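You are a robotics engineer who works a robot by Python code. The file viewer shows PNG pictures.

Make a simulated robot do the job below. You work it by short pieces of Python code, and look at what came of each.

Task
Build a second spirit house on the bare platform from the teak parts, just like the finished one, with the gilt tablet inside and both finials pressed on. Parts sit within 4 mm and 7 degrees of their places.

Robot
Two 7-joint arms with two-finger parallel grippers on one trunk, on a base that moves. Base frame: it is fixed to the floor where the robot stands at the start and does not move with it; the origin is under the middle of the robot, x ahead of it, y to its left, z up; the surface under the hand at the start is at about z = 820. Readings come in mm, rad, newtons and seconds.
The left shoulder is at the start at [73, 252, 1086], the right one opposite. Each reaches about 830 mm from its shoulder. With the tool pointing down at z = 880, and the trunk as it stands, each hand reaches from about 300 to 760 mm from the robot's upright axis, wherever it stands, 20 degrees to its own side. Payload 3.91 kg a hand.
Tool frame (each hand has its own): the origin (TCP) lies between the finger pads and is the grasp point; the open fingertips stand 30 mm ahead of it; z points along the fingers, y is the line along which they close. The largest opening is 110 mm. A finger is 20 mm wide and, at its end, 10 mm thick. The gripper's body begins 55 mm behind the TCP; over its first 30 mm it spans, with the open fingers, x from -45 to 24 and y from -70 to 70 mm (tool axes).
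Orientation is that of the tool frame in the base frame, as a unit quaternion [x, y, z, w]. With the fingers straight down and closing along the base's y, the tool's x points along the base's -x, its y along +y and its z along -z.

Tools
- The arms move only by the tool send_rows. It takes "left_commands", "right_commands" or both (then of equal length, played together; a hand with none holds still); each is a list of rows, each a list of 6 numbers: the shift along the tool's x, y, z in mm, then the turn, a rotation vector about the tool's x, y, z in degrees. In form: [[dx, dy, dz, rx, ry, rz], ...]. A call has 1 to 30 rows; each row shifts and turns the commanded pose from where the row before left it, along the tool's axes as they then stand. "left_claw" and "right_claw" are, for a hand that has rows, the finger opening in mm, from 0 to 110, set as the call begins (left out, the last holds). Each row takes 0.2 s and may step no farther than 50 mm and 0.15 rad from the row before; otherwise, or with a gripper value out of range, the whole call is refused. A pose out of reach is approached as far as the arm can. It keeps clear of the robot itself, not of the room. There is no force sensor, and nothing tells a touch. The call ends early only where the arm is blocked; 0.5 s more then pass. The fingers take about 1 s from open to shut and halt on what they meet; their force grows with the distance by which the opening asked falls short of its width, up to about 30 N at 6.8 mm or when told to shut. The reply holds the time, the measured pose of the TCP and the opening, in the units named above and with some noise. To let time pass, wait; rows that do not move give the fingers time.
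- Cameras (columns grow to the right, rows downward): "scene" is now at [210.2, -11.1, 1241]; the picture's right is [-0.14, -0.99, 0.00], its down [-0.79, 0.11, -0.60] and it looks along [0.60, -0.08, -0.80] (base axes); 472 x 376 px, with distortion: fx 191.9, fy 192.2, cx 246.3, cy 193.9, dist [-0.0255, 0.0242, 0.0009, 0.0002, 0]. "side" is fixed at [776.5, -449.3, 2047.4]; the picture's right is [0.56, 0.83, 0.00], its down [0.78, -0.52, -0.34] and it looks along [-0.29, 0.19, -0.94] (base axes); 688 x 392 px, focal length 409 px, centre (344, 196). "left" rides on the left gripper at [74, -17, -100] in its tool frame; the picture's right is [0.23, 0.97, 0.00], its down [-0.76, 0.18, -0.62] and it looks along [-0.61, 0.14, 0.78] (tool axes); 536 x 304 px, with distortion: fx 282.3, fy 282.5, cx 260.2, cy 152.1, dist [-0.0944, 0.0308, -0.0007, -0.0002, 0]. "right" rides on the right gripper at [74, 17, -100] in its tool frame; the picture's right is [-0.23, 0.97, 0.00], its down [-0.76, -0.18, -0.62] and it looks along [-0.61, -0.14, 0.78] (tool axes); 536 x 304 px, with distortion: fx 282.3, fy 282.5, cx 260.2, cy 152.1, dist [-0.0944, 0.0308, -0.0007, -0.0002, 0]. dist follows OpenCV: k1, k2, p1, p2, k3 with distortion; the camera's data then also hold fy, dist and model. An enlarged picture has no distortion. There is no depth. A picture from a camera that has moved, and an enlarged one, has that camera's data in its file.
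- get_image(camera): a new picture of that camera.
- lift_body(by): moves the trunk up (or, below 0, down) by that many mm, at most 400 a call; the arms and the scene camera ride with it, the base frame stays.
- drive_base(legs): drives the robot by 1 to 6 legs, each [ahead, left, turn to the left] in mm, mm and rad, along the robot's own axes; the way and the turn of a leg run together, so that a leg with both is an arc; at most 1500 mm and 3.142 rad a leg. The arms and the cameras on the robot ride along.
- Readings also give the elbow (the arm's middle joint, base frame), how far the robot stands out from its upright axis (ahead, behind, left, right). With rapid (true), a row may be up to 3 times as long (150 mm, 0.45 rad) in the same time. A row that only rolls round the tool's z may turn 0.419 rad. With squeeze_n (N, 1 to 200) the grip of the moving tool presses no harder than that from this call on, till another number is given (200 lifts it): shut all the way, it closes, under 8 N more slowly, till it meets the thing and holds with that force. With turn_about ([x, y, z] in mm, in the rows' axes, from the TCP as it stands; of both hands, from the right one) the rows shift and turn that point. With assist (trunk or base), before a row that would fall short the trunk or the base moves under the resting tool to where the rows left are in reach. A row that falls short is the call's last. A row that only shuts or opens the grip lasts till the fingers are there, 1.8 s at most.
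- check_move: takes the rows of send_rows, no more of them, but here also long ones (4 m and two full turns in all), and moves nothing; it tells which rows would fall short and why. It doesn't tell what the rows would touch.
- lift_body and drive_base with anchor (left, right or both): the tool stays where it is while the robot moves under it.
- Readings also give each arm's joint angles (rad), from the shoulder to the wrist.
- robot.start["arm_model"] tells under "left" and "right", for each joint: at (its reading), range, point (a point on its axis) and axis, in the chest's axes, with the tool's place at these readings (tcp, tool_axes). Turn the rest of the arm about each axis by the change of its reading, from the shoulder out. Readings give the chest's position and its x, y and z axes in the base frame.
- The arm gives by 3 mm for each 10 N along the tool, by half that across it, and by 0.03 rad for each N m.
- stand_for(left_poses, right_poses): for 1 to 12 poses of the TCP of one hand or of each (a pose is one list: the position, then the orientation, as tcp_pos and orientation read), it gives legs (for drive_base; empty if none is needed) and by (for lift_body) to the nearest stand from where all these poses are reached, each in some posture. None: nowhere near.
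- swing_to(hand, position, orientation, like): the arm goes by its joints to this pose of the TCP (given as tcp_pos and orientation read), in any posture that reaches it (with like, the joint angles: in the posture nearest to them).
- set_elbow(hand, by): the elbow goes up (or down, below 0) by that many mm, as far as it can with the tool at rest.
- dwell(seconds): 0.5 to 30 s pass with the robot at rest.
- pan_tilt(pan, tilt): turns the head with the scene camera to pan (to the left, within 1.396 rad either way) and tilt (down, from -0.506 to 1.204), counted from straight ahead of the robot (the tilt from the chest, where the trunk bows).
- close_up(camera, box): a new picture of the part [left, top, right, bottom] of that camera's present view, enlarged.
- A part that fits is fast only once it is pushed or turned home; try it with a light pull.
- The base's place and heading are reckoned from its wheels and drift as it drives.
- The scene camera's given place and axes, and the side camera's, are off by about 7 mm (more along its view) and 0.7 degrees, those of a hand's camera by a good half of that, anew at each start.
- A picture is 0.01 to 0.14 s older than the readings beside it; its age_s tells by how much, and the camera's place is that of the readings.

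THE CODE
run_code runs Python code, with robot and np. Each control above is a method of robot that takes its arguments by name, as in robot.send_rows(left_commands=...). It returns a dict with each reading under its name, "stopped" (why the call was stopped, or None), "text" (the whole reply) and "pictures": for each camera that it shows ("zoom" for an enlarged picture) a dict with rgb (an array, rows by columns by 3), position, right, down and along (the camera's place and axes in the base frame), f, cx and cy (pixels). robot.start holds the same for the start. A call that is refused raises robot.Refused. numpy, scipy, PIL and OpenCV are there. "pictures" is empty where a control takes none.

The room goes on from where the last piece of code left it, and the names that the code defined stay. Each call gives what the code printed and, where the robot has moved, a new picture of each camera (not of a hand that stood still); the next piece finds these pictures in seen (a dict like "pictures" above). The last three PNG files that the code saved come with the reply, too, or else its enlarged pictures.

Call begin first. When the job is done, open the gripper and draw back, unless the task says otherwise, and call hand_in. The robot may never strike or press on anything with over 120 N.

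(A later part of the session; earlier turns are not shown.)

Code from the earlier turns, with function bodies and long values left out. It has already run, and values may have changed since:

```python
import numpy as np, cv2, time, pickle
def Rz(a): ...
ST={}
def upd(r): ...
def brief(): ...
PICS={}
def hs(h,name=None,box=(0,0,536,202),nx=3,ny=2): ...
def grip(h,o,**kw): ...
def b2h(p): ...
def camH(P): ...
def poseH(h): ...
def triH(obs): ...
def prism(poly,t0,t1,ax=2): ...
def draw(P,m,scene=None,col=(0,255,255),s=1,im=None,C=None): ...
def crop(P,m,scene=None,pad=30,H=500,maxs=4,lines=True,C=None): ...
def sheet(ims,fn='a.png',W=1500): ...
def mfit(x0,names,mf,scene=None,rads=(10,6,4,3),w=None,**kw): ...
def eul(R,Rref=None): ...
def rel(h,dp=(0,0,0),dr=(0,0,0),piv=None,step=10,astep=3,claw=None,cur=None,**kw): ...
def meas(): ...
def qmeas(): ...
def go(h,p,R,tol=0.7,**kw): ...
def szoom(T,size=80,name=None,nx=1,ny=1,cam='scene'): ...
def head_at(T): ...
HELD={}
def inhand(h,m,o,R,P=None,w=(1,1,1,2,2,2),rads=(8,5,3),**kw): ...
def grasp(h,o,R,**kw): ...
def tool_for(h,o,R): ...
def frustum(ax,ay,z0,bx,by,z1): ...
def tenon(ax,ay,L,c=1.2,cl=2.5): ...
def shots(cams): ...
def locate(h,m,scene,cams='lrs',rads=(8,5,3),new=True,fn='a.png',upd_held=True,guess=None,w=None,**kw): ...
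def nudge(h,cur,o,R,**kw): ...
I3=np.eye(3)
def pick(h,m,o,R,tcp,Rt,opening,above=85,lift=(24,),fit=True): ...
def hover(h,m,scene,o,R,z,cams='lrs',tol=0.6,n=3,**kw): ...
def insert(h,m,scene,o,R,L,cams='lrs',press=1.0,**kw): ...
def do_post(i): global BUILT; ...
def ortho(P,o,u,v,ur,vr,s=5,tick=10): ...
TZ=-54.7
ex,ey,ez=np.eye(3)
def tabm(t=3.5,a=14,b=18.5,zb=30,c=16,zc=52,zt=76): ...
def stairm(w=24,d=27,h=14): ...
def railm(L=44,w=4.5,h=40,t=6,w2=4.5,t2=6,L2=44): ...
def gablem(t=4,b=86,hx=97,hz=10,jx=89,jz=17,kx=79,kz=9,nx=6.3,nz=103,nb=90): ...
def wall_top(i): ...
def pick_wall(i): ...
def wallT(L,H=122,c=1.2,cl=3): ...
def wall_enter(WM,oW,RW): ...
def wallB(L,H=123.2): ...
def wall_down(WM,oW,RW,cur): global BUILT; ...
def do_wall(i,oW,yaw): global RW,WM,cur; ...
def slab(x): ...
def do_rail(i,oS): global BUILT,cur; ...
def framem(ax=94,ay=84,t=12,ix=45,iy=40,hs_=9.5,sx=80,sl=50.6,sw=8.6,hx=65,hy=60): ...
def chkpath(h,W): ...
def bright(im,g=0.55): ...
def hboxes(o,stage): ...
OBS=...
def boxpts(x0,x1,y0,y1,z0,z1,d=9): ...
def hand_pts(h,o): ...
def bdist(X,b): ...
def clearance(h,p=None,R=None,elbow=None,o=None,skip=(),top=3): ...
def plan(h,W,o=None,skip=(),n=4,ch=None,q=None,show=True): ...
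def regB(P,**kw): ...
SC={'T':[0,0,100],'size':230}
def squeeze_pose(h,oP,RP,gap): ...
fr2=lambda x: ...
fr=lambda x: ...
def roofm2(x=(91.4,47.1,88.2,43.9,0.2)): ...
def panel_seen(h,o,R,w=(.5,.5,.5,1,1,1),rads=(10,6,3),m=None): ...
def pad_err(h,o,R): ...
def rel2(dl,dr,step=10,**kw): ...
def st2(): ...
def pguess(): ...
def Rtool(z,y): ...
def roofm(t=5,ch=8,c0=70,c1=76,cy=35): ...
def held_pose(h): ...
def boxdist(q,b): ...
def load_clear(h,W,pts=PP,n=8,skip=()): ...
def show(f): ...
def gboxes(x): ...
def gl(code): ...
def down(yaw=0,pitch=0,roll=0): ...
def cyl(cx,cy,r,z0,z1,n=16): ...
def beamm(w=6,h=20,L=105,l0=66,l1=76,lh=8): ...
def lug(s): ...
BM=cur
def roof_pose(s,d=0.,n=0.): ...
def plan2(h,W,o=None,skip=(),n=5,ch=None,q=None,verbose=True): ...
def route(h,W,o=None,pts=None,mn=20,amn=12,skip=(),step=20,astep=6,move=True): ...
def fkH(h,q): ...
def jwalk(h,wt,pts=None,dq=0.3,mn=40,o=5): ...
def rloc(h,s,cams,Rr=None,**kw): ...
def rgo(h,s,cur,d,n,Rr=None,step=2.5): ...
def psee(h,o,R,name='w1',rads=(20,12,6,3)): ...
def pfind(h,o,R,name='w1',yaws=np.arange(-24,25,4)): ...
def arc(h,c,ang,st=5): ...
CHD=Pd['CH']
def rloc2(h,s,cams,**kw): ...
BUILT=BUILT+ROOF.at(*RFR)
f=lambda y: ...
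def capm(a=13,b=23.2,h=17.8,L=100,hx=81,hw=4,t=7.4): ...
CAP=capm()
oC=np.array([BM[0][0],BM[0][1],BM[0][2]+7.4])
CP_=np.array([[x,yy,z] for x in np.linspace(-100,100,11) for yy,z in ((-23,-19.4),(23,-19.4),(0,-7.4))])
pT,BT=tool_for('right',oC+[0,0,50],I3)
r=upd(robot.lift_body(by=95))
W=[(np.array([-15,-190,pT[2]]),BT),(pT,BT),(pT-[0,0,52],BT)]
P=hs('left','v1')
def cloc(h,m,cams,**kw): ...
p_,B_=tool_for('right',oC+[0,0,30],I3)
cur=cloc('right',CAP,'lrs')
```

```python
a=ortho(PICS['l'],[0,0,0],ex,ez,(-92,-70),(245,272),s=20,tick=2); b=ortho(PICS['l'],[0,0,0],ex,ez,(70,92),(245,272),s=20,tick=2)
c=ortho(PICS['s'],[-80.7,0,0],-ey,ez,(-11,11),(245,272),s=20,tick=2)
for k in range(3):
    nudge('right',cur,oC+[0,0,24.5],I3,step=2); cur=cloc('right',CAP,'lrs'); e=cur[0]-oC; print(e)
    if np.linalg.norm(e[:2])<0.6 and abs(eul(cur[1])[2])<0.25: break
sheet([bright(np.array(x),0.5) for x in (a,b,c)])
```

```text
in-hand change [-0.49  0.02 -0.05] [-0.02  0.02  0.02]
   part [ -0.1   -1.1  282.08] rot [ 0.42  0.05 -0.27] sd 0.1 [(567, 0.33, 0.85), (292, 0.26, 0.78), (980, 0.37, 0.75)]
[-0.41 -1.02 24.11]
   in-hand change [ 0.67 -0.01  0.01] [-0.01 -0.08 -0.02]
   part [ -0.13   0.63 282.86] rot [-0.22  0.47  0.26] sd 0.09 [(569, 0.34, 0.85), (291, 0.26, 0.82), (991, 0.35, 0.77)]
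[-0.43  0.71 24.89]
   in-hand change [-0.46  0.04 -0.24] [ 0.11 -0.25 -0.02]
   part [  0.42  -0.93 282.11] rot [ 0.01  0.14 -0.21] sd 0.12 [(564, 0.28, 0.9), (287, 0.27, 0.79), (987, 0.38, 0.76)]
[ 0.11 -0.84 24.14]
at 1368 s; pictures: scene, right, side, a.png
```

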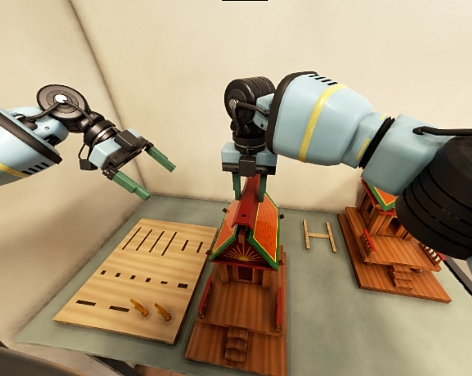

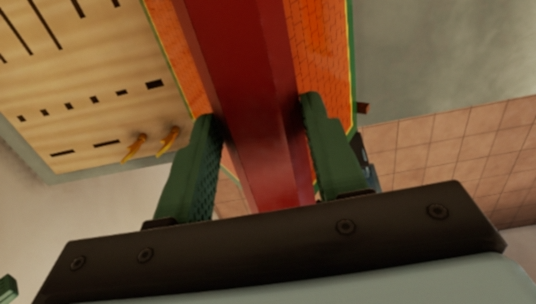

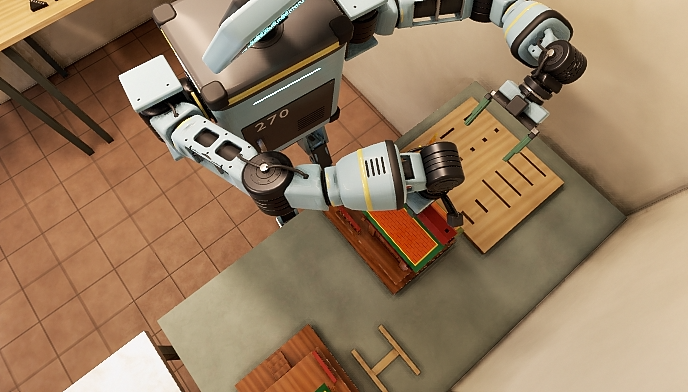

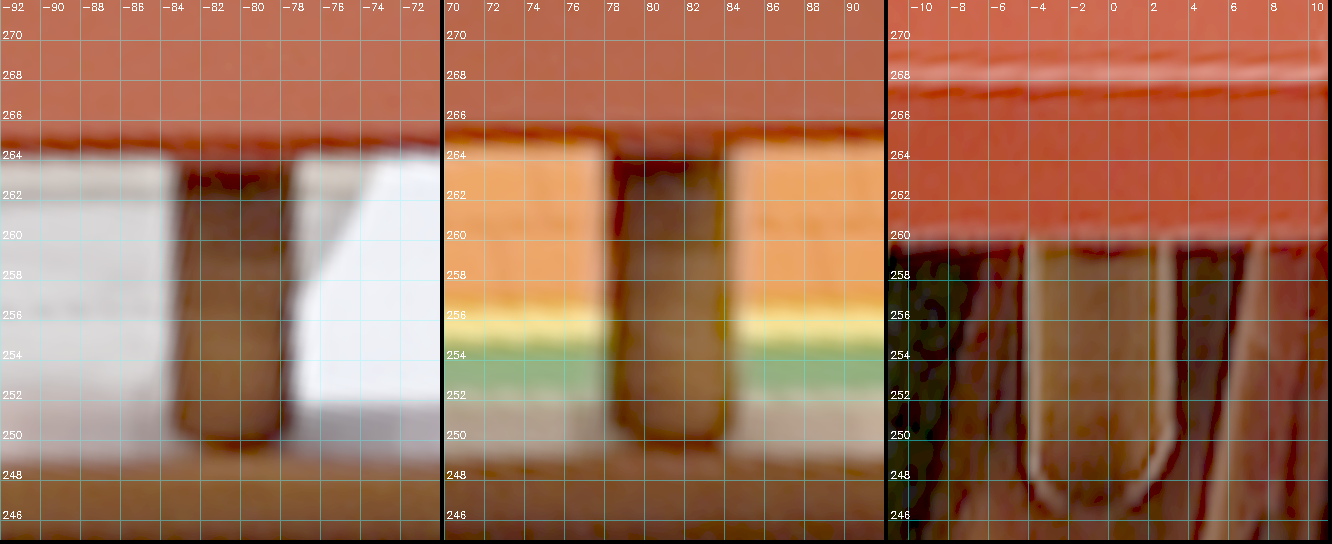

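```python
rel('right',[0.1,0.55,-2],(0,0,0.1),step=1.2); cur=cloc('right',CAP,'lrs'); print(cur[0]-oC)
rel('right',[0,0,-7],step=1.0); cur=cloc('right',CAP,'lrs'); e=cur[0]-oC; print(e)
assert e[2]<17.5 and abs(eul(cur[1])[1])<1.2
nudge('right',cur,oC+[0,0,0.2],I3,step=1.5); cur=cloc('right',CAP,'lrs'); e=cur[0]-oC; print(e,ST['right_opening'])
sheet([draw(PICS['l'],CAP.at(*cur),BUILT)]+[crop(k,CAP.at(*cur),BUILT,H=480,pad=40) for k in 'rs'])
```

```text
in-hand change [-0.12  0.    0.  ] [0.1  0.06 0.  ]
   part [  0.09   0.26 280.8 ] rot [ 0.1   0.16 -0.18] sd 0.11 [(568, 0.31, 0.88), (288, 0.29, 0.78), (975, 0.36, 0.78)]
[-0.22  0.35 22.83]
   in-hand change [-0.07 -0.   -0.04] [-0.12 -0.02 -0.01]
   part [  0.22  -0.19 273.97] rot [-0.03  0.11 -0.18] sd 0.11 [(502, 0.24, 0.89), (290, 0.24, 0.82), (970, 0.38, 0.78)]
[-0.08 -0.1  16.  ]
   in-hand change [ 0.23 -0.03  0.  ] [-0.   -0.22  0.01]
   part [  0.27  -0.17 259.24] rot [ 0.04 -0.12  0.27] sd 0.11 [(474, 0.24, 0.85), (289, 0.29, 0.79), (919, 0.35, 0.78)]
[-0.03 -0.08  1.27] 45.5
at 1373 s; pictures: scene, right, side, a.png
```

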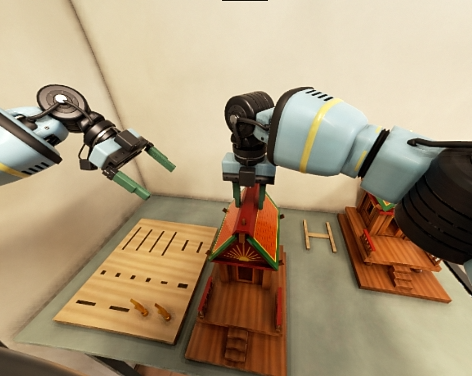

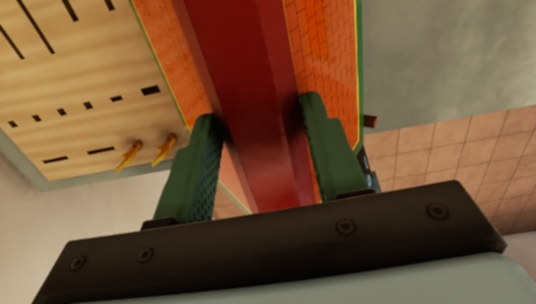

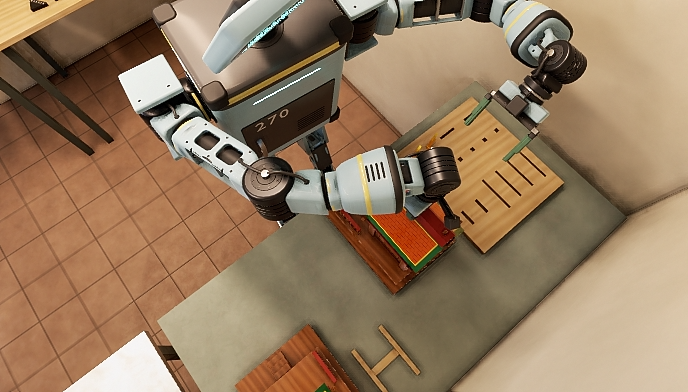

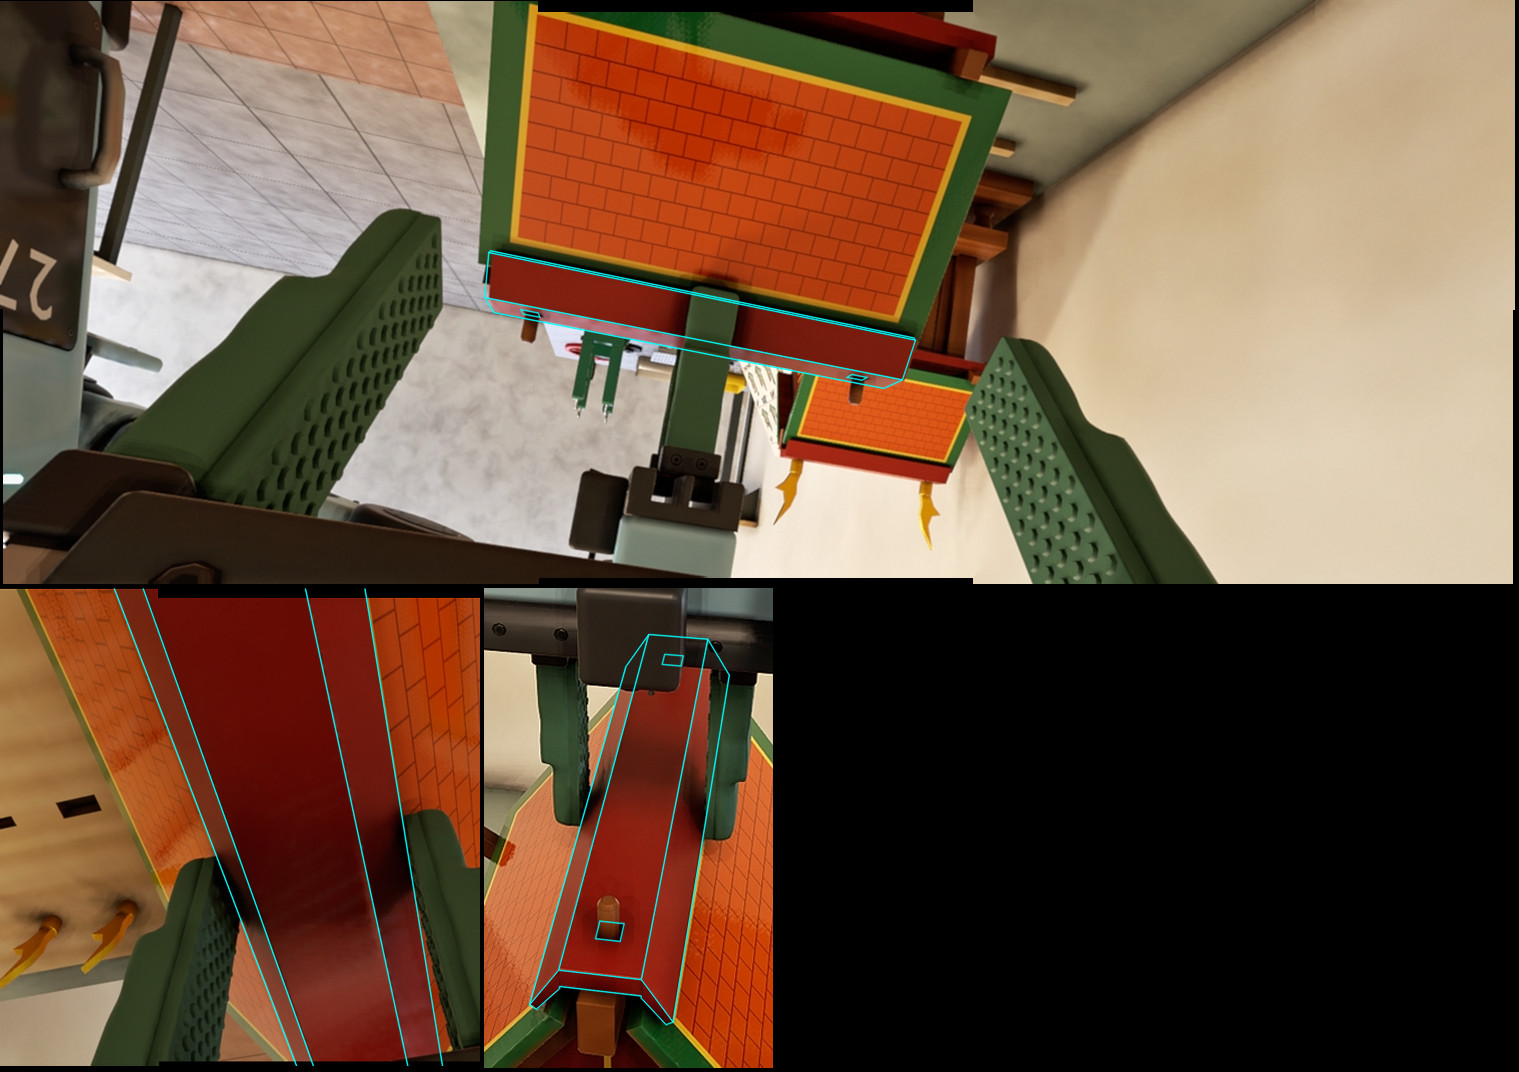

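```python
rel('right',[0,0,-1.6],step=0.8); upd(robot.dwell(seconds=0.5))
grip('right',64,squeeze_n=200); upd(robot.dwell(seconds=0.6))
rel('right',[0,0,55],step=10)
route('right',[(np.array([-10,-150,340.]),down(-200,10)),(np.array([-20,-230,320.]),down(-265,45))],o=110); grip('right',110)
cur=cloc(None,CAP,'lrs',guess=(oC,I3)); print(cur[0]-oC); CPF=cur
a=ortho(PICS['l'],[0,0,0],ex,ez,(-92,-70),(250,277),s=16,tick=2); b=ortho(PICS['l'],[0,0,0],ex,ez,(70,92),(250,277),s=16,tick=2)
c=ortho(PICS['s'],[-99.7,0,0],-ey,ez,(-25,25),(235,262),s=16,tick=2)
sheet([draw(PICS['r'],CAP.at(*cur)+BUILT)]+[bright(np.array(x),0.6) for x in (a,b,c)])
```

```text
[ -10. -150.  340.] err 0.0 q [ 2.    0.17 -1.48  1.16 -1.2   1.85  1.31] elb [-184. -379.  452.] [(28, 'finger', 'ridge'), (50, 'finger', 'roofL')]
[ -20. -230.  320.] err 0.0 q [ 1.79  0.71 -1.39  1.54 -0.9   1.32  2.2 ] elb [-251. -540.  383.] [(100, 'finger', 'roofR'), (103, 'finger', 'ridge')]
   part [  0.95  -0.12 258.66] rot [ 0.35 -0.14  0.24] sd 0.09 [(484, 0.23, 0.88), (581, 0.31, 0.81), (963, 0.4, 0.81)]
[ 0.64 -0.03  0.69]
at 1383 s; pictures: scene, right, side, a.png
```

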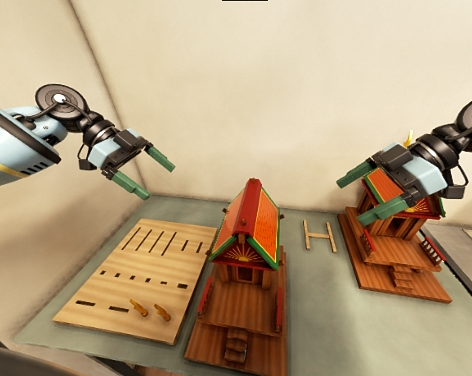

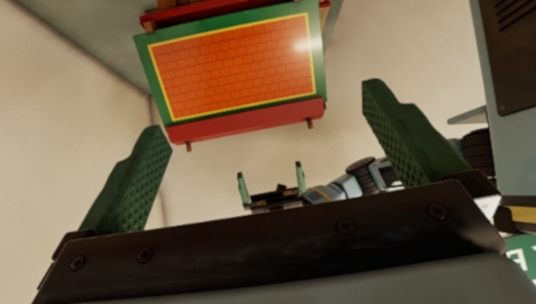

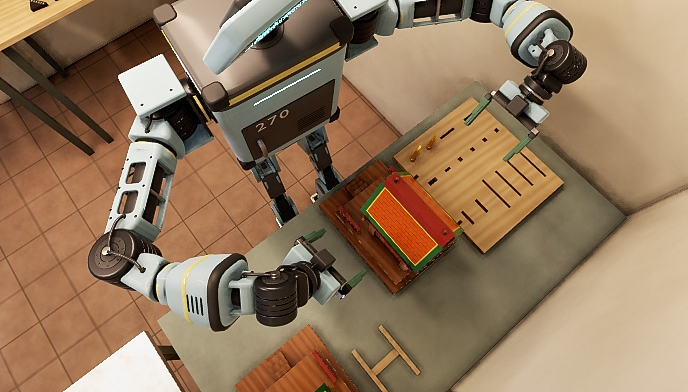

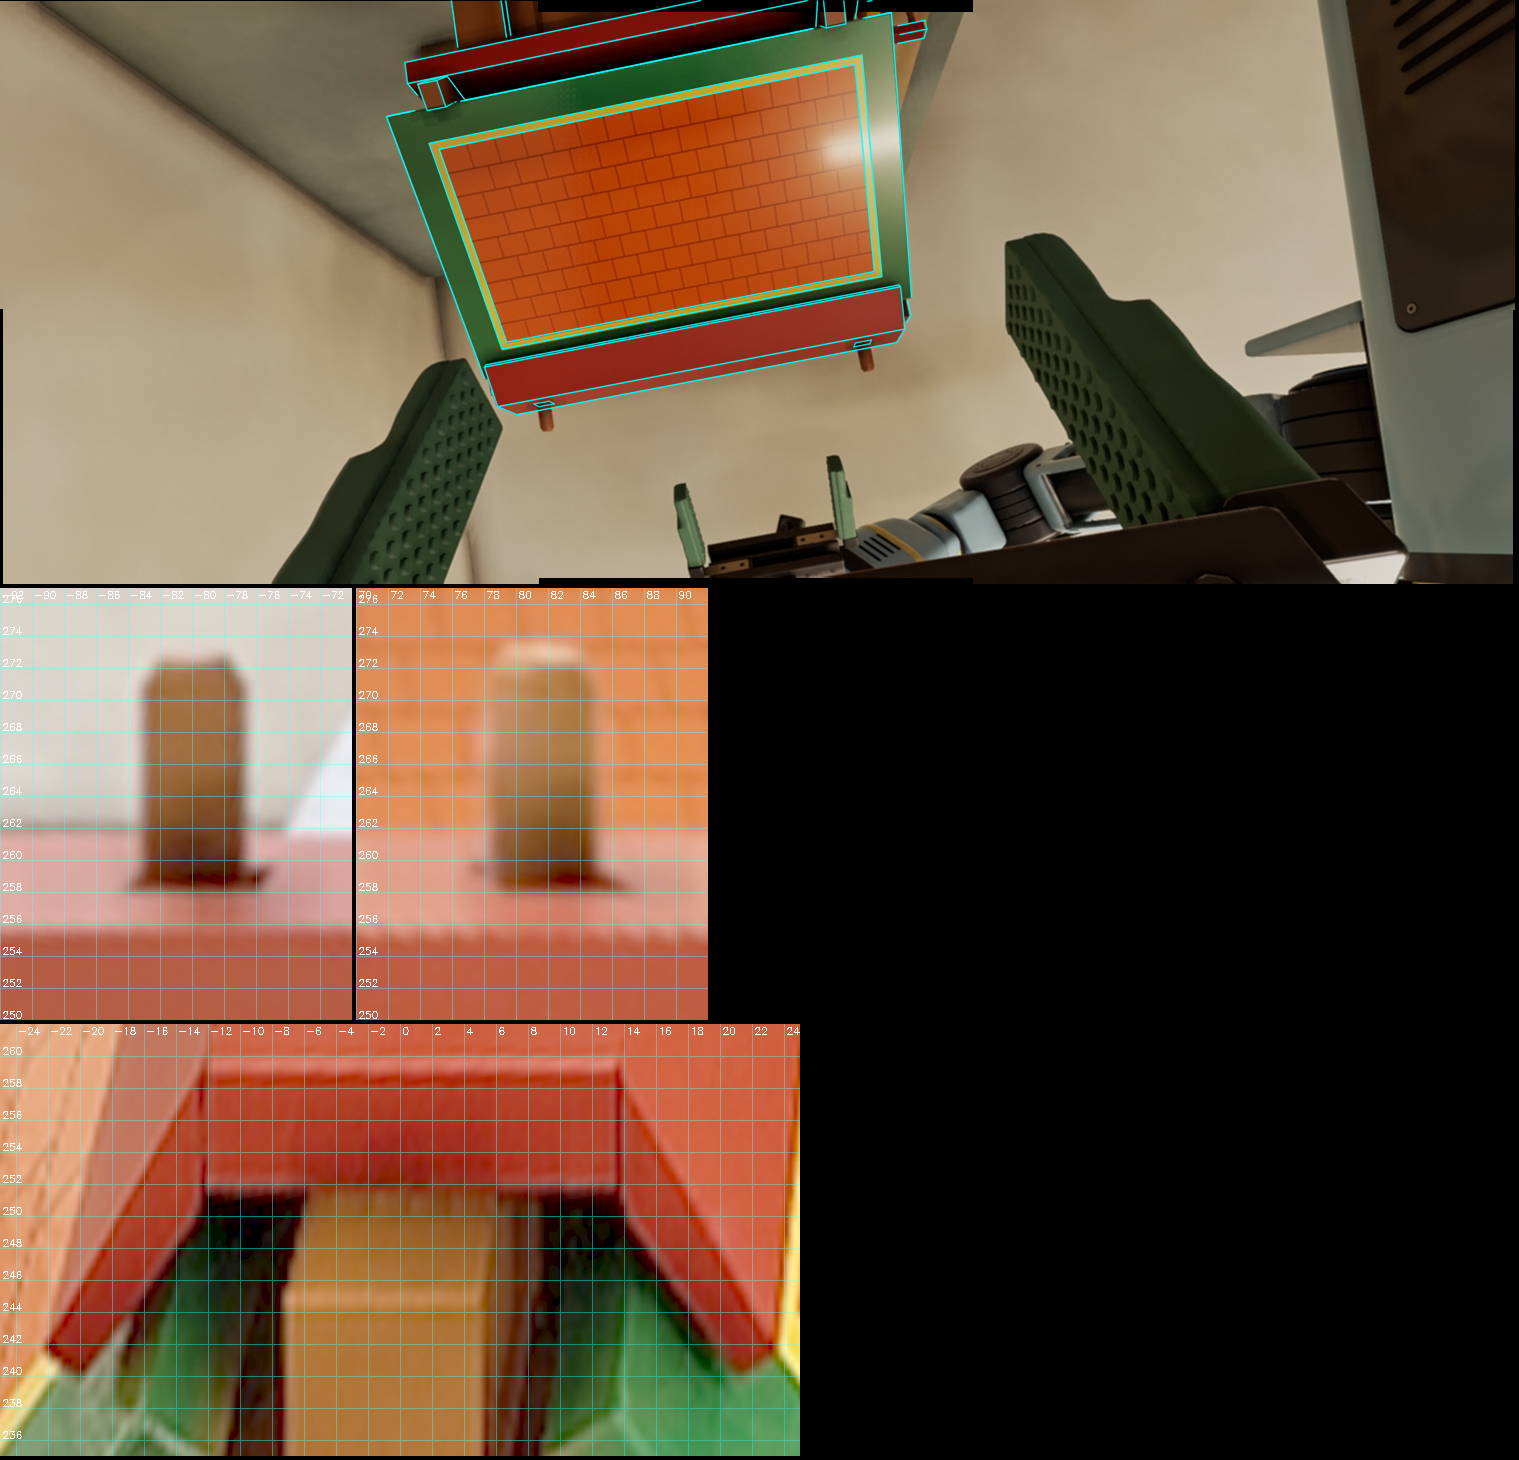

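```python
BUILT=BUILT+CAP.at(*CPF); OBS['ridge']=[np.array([-105.,105,-24,24,217,259]),np.array([-85.,-77,-4,4,259,274]),np.array([77.,85,-4,4,259,274])]
route('left',[(np.array([-40,250,200.]),down(215,30)),(np.array([-90,245,30.]),down(180,32))],o=110)
Pa=hs('left','n1')
route('left',[(np.array([-130,270,90.]),down(215,15)),(np.array([-175,300,90.]),down(262,8))],o=110)
Pb=hs('left','n2')
sheet([bright(Pa['rgb'],0.8),bright(Pb['rgb'],0.8)])
```

```text
[-40. 250. 200.] err 0.0 q [ 1.5   1.09 -1.24  1.58 -1.16  1.88  1.3 ] elb [-234.  446.  327.] [(80, 'forearm', 'wall'), (97, 'finger', 'roofL')]
[-90. 245.  30.] err 0.0 q [ 1.26  1.   -1.42  1.62 -1.46  1.76  0.74] elb [-227.  426.  268.] [(49, 'finger', 'finials'), (54, 'finger', 'tray')]
[-130.  270.   90.] err 0.0 q [ 1.23  1.38 -1.3   2.06 -1.49  1.48  1.37] elb [-324.  494.  323.] [(21, 'finger', 'finials'), (58, 'forearm', 'wall')]
[-175.  300.   90.] err 0.0 q [ 1.18  1.65 -1.35  2.3  -1.64  1.23  2.19] elb [-400.  515.  363.] [(37, 'forearm', 'wall'), (38, 'finger', 'finials')]
at 1395 s; pictures: scene, left, side, a.png
```

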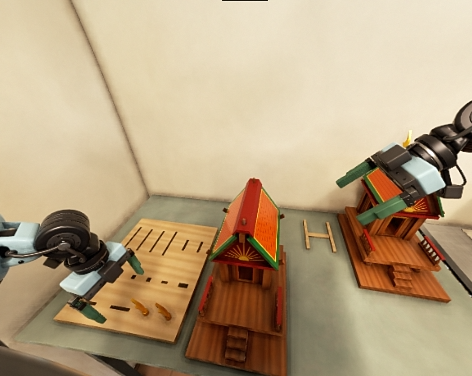

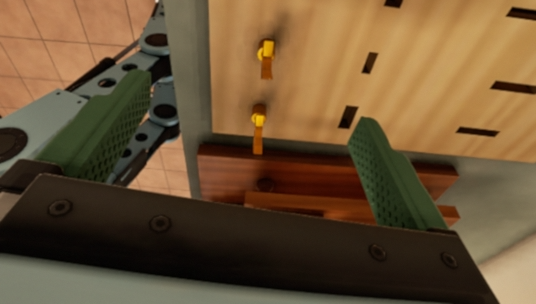

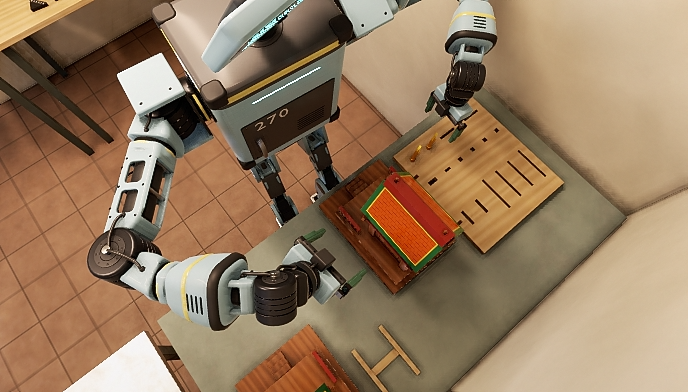

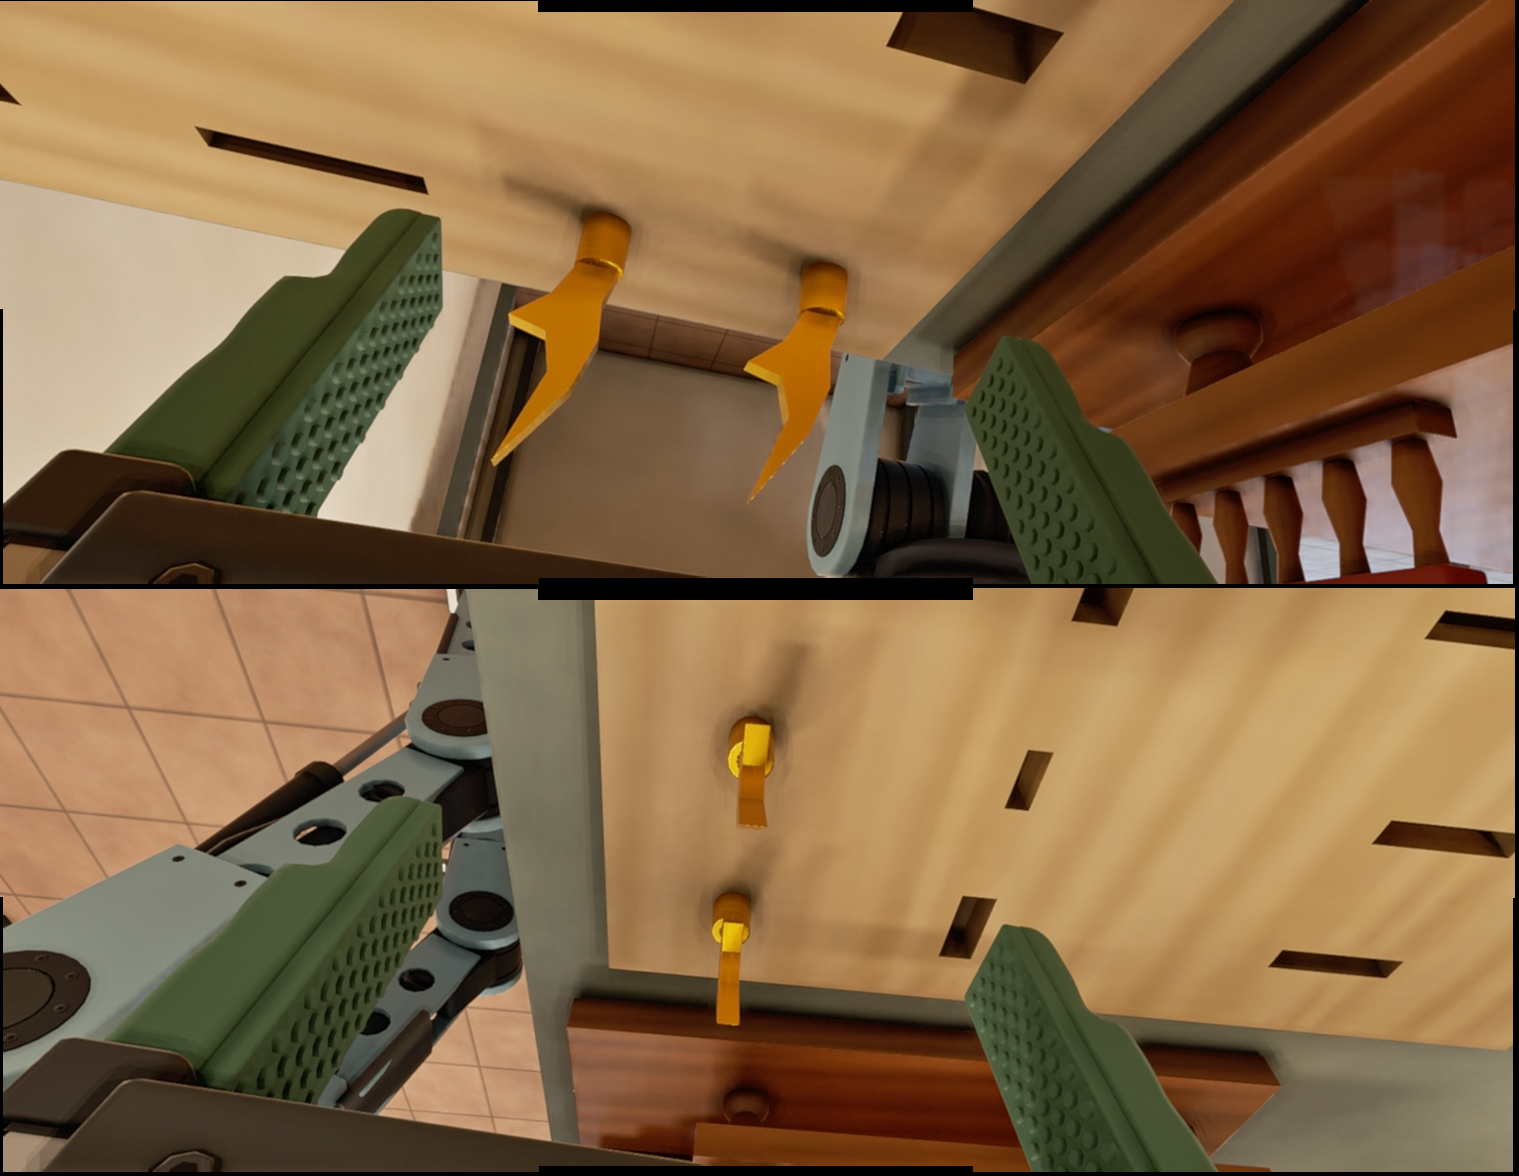

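```python
tA=triH([('n1',(748,503)),('n2',(739,436))]); tB=triH([('n1',(493,463)),('n2',(766,238))]); print(tA,tB)
xf=(tA[0][0]+tB[0][0])/2
ims=[]
for yy in (206,276):
    ims.append(bright(np.array(ortho(Pa,[xf,yy,TZ],ey,ez,(-16,28),(-6,88),s=10,tick=5)),0.8))
for yy in (206,276):
    ims.append(bright(np.array(ortho(Pa,[xf-3.5,yy,TZ],ey,ez,(-14,14),(-6,88),s=10,tick=5)),0.8))
sheet(ims)
```

```text
(array([-169.49,  222.98,   23.84]), array([0.35, 0.35])) (array([-169.56,  292.84,   24.38]), array([0.69, 0.69]))
at 1395 s; pictures: a.png
```

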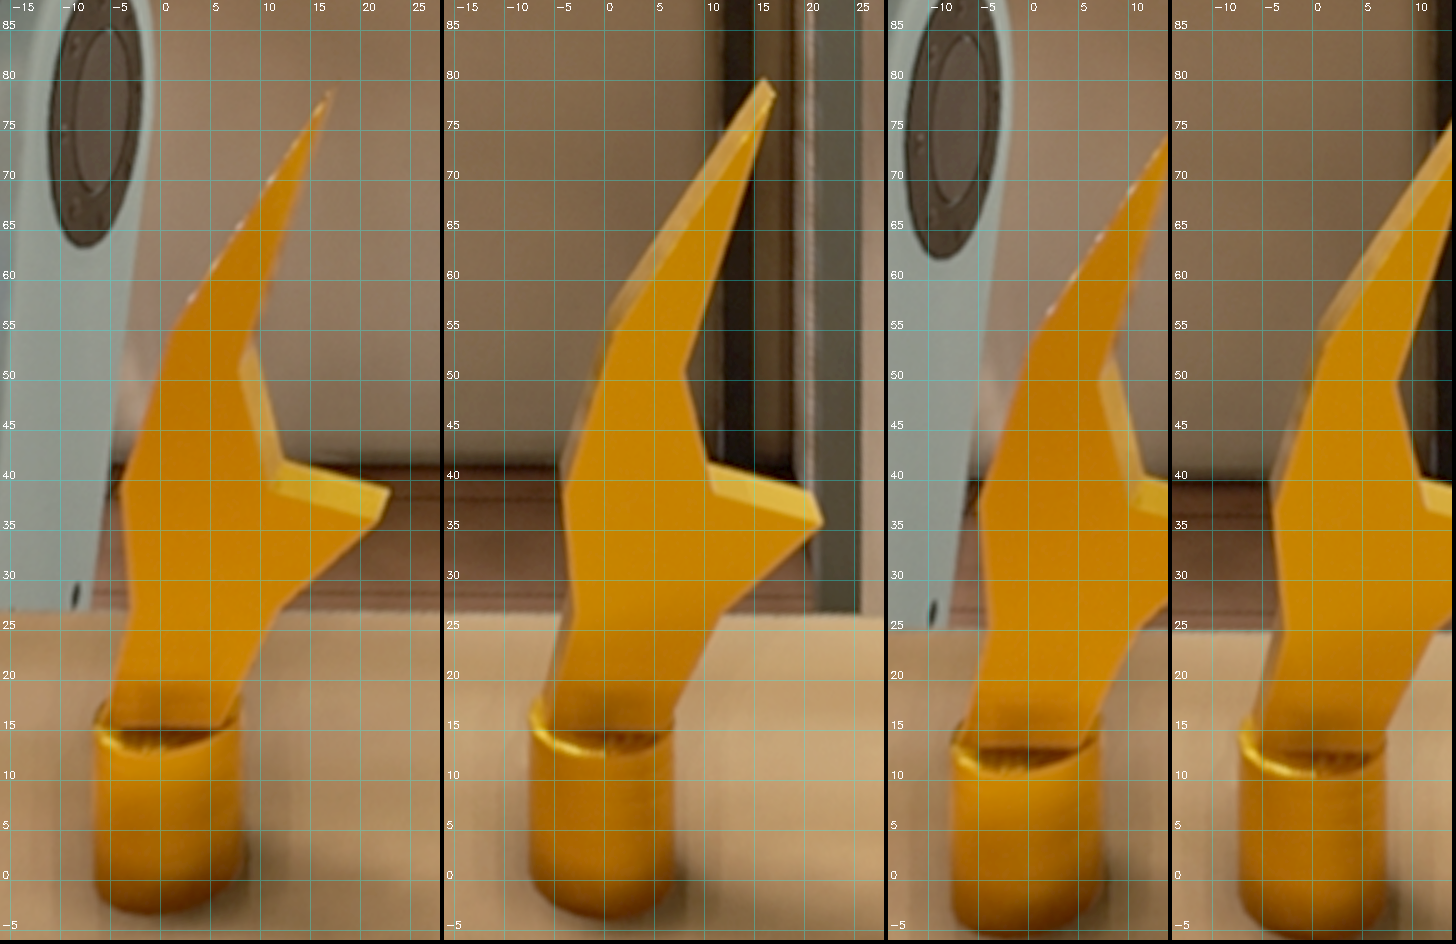

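```python
FP0=np.array([(-5.5,15),(6,15),(11.5,27),(22,36),(11,39),(8,51),(17,79),(1.3,55),(-4,39),(-3,27)],float)
SOCK=cyl(0,0,7.5,0,15).ghost()
def finm(t=3.5,poly=FP0): return prism([tuple(p) for p in poly],-t,t,1)+SOCK
Ef=np.array(finm().E).reshape(-1,3); print(Ef.min(0),Ef.max(0))
def f(y): 
    m=finm(y[7],FP0+np.vstack([np.zeros((2,2)),y[8:].reshape(-1,2)]))
    return m.at([-173+y[0],206.1+y[1],TZ+y[6]],Rz(90+y[2]))+m.at([-173+y[3],276+y[4],TZ+y[6]],Rz(90+y[5]))
x0=np.zeros(24); x0[7]=3.5
y,info,sd=mfit(x0,[Pa,Pb],f,rads=(8,5,3),usegreen=False,w=[.1,.1,.2,.1,.1,.2,.5,.3]+[1.5]*16); print(y,info)
FINM=finm(y[7],FP0+np.vstack([np.zeros((2,2)),y[8:].reshape(-1,2)]))
FA=(np.array([-173+y[0],206.1+y[1],TZ+y[6]]),Rz(90+y[2])); FB=(np.array([-173+y[3],276+y[4],TZ+y[6]]),Rz(90+y[5]))
from scipy.ndimage import map_coordinates, gaussian_filter1d
def samp(P,X):
    o_,R_=camH(P); q=(X-o_)@R_; uu=P['f']*q[...,0]/q[...,2]+P['cx']; vv=P['f']*q[...,1]/q[...,2]+P['cy']
    return np.stack([map_coordinates(P['rgb'][...,k].astype(float),[vv,uu],order=1,mode='nearest') for k in range(3)],-1)
def cyl_off(P,c,r,z0,z1,rng=3):
    o_,_=camH(P); v=np.array([c[0]-o_[0],c[1]-o_[1],0]); v/=np.linalg.norm(v); u_=np.cross(v,ez)
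    s=np.arange(-r-rng-1,r+rng+1.01,0.05); z=np.linspace(z0,z1,15)
    X=np.array([c[0],c[1],0])+s[None,:,None]*u_+z[:,None,None]*ez
    I=np.sqrt(samp(P,X)); g=np.linalg.norm(np.median(gaussian_filter1d(I,4,axis=1,order=1),0),axis=1)
    best=max(((np.sqrt(np.interp(a-rr,s,g)*np.interp(a+rr,s,g)),a,rr) for a in np.arange(-rng,rng,0.05) for rr in r+np.arange(-0.4,0.41,0.1)))
    return best[1],u_,best[2],best[0]
def cyl_xy(Ps_,c,r,z0,z1,rng=3,pr=True):
    A=[];b=[]
    for P in Ps_:
        P=PICS[P] if isinstance(P,str) else P
        a,u_,rr,sc=cyl_off(P,c,r,z0,z1,rng); A.append(u_[:2]); b.append(a)
        if pr: print('     cyl',P['cam'],round(a,2),u_[:2],'r',round(rr,2),'sc',round(sc,3))
    A=np.array(A); return np.array(c[:2])+np.linalg.solve(A.T@A+1e-4*np.eye(2),A.T@np.array(b))
for F_ in (FA,FB): print(F_[0],cyl_xy([Pa,Pb],F_[0],7.5,TZ+2,TZ+11))
print('pegs',cyl_xy('lrs',[-80.5,0],3.5,262,270),cyl_xy('lrs',[81.4,0],3.5,262,270))
sheet([crop(k,f(y),H=520,pad=20) for k in ('n1','n2')])
```

```text
[-5.5 -3.5 15. ] [22.   3.5 79. ]
[-0.18 -0.42  0.17  0.38 -0.27 -0.11  0.15  3.47  0.72 -0.06  0.25 -0.29  0.74 -0.48 -0.01 -1.04  0.22 -0.46 -0.1  -0.44  0.19 -0.29  0.21 -0.  ] [(215, 0.22, 0.88), (109, 0.5, 0.75)]
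     cyl left 0.2 [-0.26  0.97] r 7.1 sc 0.218
     cyl left -0.05 [-1.   -0.04] r 7.3 sc 0.204
[-173.18  205.68  -54.55] [-173.13  205.9 ]
     cyl left 0.2 [0.08 1.  ] r 7.2 sc 0.298
     cyl left -0.35 [-1.   -0.06] r 7.1 sc 0.183
[-172.62  275.73  -54.55] [-172.28  275.91]
     cyl left -0.6 [-0.99  0.15] r 3.1 sc 0.534
     cyl right 0.25 [0.99 0.15] r 3.2 sc 0.405
     cyl scene -0.05 [ 0.18 -0.98] r 3.5 sc 0.257
     cyl left -0.25 [-0.96 -0.3 ] r 3.1 sc 0.173
     cyl right 0.6 [ 0.96 -0.28] r 3.2 sc 0.407
     cyl scene -0.05 [ 0.12 -0.99] r 3.6 sc 0.133
pegs [-80.08   0.07] [81.84  0.  ]
at 1395 s; pictures: a.png
```

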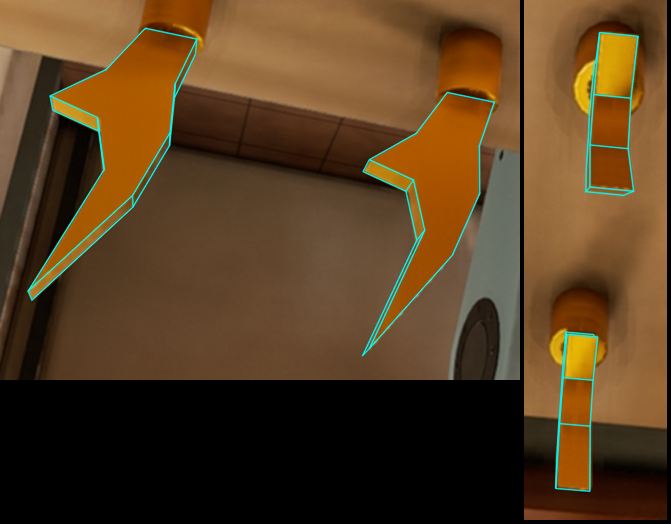

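```python
OBS['finials']=[np.array([-181.,-165,268,300,-55,25])]
def fin_pick(F_,yaw):
    Rt=down(yaw+eul(F_[1])[2]-90); tcp=F_[0]+F_[1]@[1.5,0,47.3]
    route('left',[(tcp+[0,0,75],Rt)],o=30,amn=10)
    go('left',tcp+[0,0,72],Rt,claw=30)
    P=hs('left','n3')
    y,info,sd=mfit(np.zeros(4),[P],lambda y:FINM.at(F_[0]+y[:3],Rz(y[3])@F_[1]),rads=(8,5,3),usegreen=False,w=(.3,.5,1,1)); print('  refit',y,info)
    assert np.abs(y[:3]).max()<2.5
    o=F_[0]+[y[0],y[1]*0.5,0]; tcp=o+F_[1]@[1.5,0,47.3]
    plan2('left',[(tcp,Rt)],o=30)
    print('at',go('left',tcp,Rt,step=10))
    grasp('left',o,F_[1],squeeze_n=200)
    oi,Ri=HELD['left']; HELD['left']=(np.array([oi[0],0,oi[2]]),Ri)
    rel('left',[0,0,6],step=1.5); upd(robot.dwell(seconds=0.5)); print('  after 6 mm',poseH('left')[0]-tcp)
    rel('left',[0,0,18],step=3); rel('left',[0,0,30],step=10)
fin_pick(FA,270)
P=hs('left','n4'); Ps=szoom(held_pose('left')[0]+[0,0,0],110,'s',2,2)
m_=FINM.at(*held_pose('left'))
sheet([crop('n4',m_,H=500,pad=60),draw(Ps,m_)])
```

```text
[-173.18  207.18   67.75] err 0.0 q [ 1.13  1.29 -1.32  2.4  -1.91  1.47  2.78] elb [-307.  482.  298.] [(26, 'finger', 'finials'), (40, 'forearm', 'wall')]
  refit [ 0.28 -1.11 -0.13 -0.48] [(62, 0.44, 0.85)]
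[-172.9   206.63   -7.25] err 0.0 q [ 1.04  1.23 -1.46  2.29 -2.1   1.33  2.8 ] elb [-298.  475.  271.] [(18, 'finger', 'tray'), (37, 'finger', 'table')]
at (array([ 0.62, -0.69, -0.13]), array([-0.02,  0.2 , -0.25]))
opening 6.5 in hand [-0.8  -0.45 47.18]
  after 6 mm [-0.35 -1.12  6.39]
at 1415 s; pictures: scene, left, side, a.png
```

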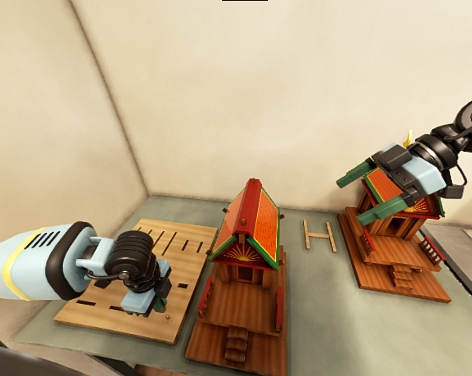

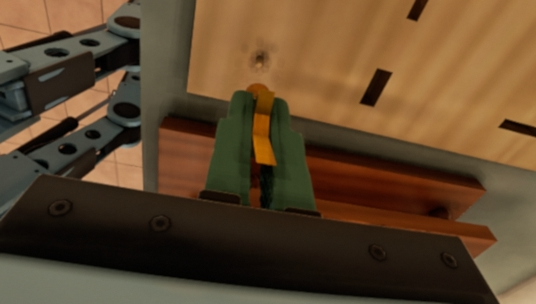

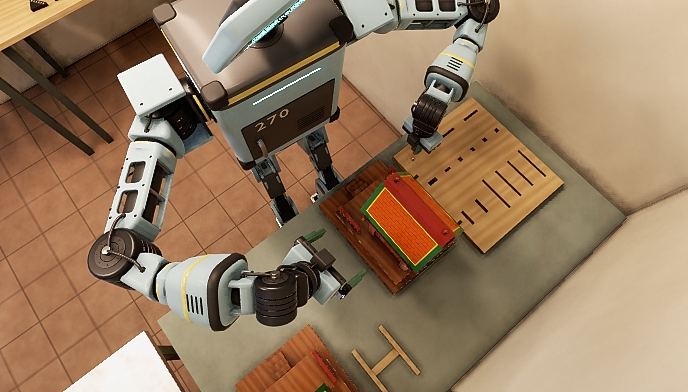

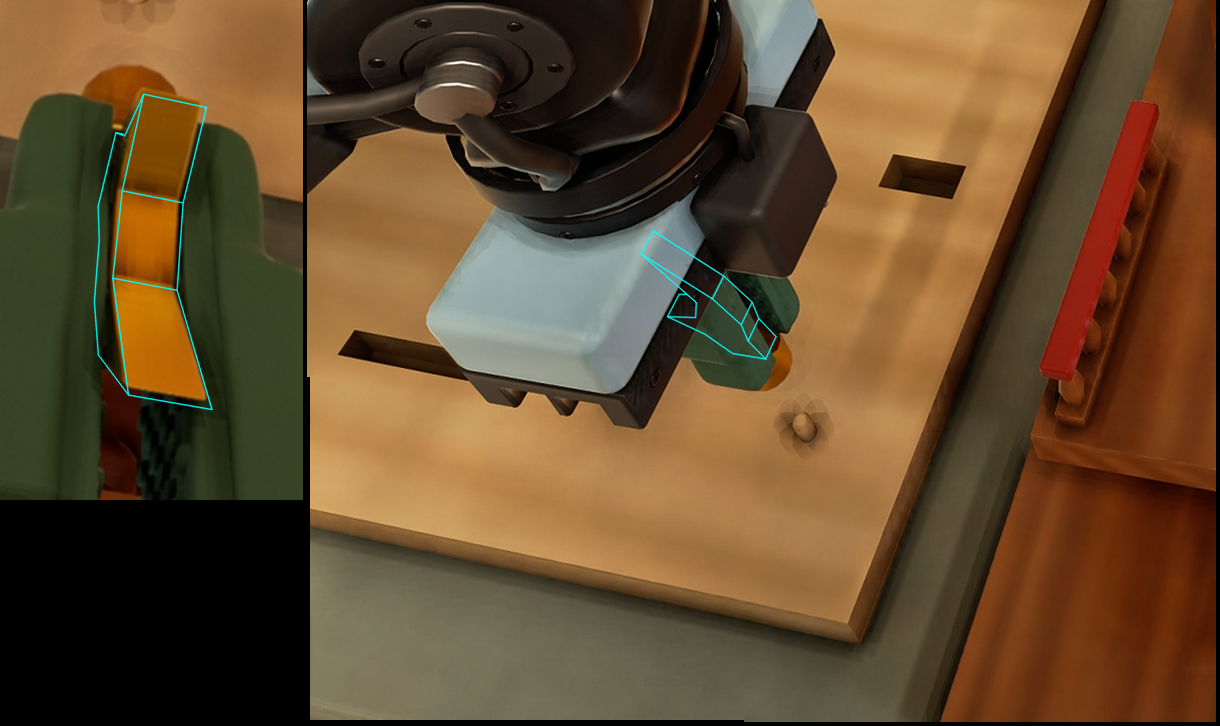

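```python
route('right',[(np.array([50,-180,325.]),down(-262,47))],o=110)
FPT=np.array([[0,0,0],[7,0,0],[-7,0,0],[22,0,36.]])
oFR=np.array([81.7,0,258.7])
pT,BT=tool_for('left',oFR+[0,0,45],I3); print(pT,eul(BT,down(180)))
route('left',[(np.array([-140,215,150.]),down(245)),(np.array([-40,190,pT[2]]),down(200)),(np.array([70,60,pT[2]]),BT),(pT,BT)],o=7,pts=FPT)
p_,B_=tool_for('left',oFR+[0,0,22],I3); go('left',p_,B_,step=8,tol=1.0)
head_at([40,0,280]); SC.update(T=[81,0,270],size=70)
cur=cloc('left',FINM,'lrs',w=(.3,.3,.3,1,1,1)); print(cur[0]-oFR)
sheet([draw(PICS['r'],FINM.at(*cur)+BUILT)]+[crop(k,FINM.at(*cur),BUILT,H=480,pad=80) for k in 'lrs'])
```

```text
[  50. -180.  325.] err 0.0 q [ 1.82  0.42 -1.44  1.11 -0.83  1.39  2.03] elb [-198. -459.  394.] [(130, 'finger', 'ridge'), (132, 'finger', 'roofR')]
[ 82.51  -0.16 350.88] [ 0.2   0.02 -0.25]
[-140.  215.  150.] err 0.0 q [ 1.35  1.3  -1.23  2.35 -1.65  1.63  2.28] elb [-295.  482.  325.] [(52, 'body', 'g_front'), (52, 'finger', 'finials')]
[-40.   190.   350.88] err 0.0 q [ 1.91  0.96 -1.25  1.82 -1.33  2.    1.39] elb [-205.  414.  407.] [(80, 'forearm', 'wall'), (84, 'body', 'roofL')]
[ 70.    60.   350.88] err 0.0 q [ 1.92  0.45 -1.33  1.23 -1.5   1.94  0.92] elb [-127.  269.  428.] [(63, 'finger', 'ridge'), (77, 'finger', 'roofL')]
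[ 82.51  -0.16 350.88] err 0.0 q [ 1.94  0.27 -1.35  1.04 -1.53  1.92  0.91] elb [-118.  209.  436.] [(47, 'finger', 'ridge'), (74, 'finger', 'roofL')]
  load [-140.  215.  150.] (47, 'finials', 0.12)
  load [-40.   190.   350.88] (107, 'g_front', 0.38)
  load [ 70.    60.   350.88] (57, 'ridge', 1.0)
  load [ 82.51  -0.16 350.88] (30, 'ridge', 1.0)
   in-hand change [-0.23  0.68  0.  ] [-0.1  -0.31 -1.31]
   part [ 80.96  -1.04 281.23] rot [-0.38  0.37  1.63] sd 0.21 [(797, 0.54, 0.7), (365, 0.27, 0.77), (384, 0.38, 0.78)]
[-0.74 -1.04 22.53]
at 1432 s; pictures: scene, right, left, side, a.png
```

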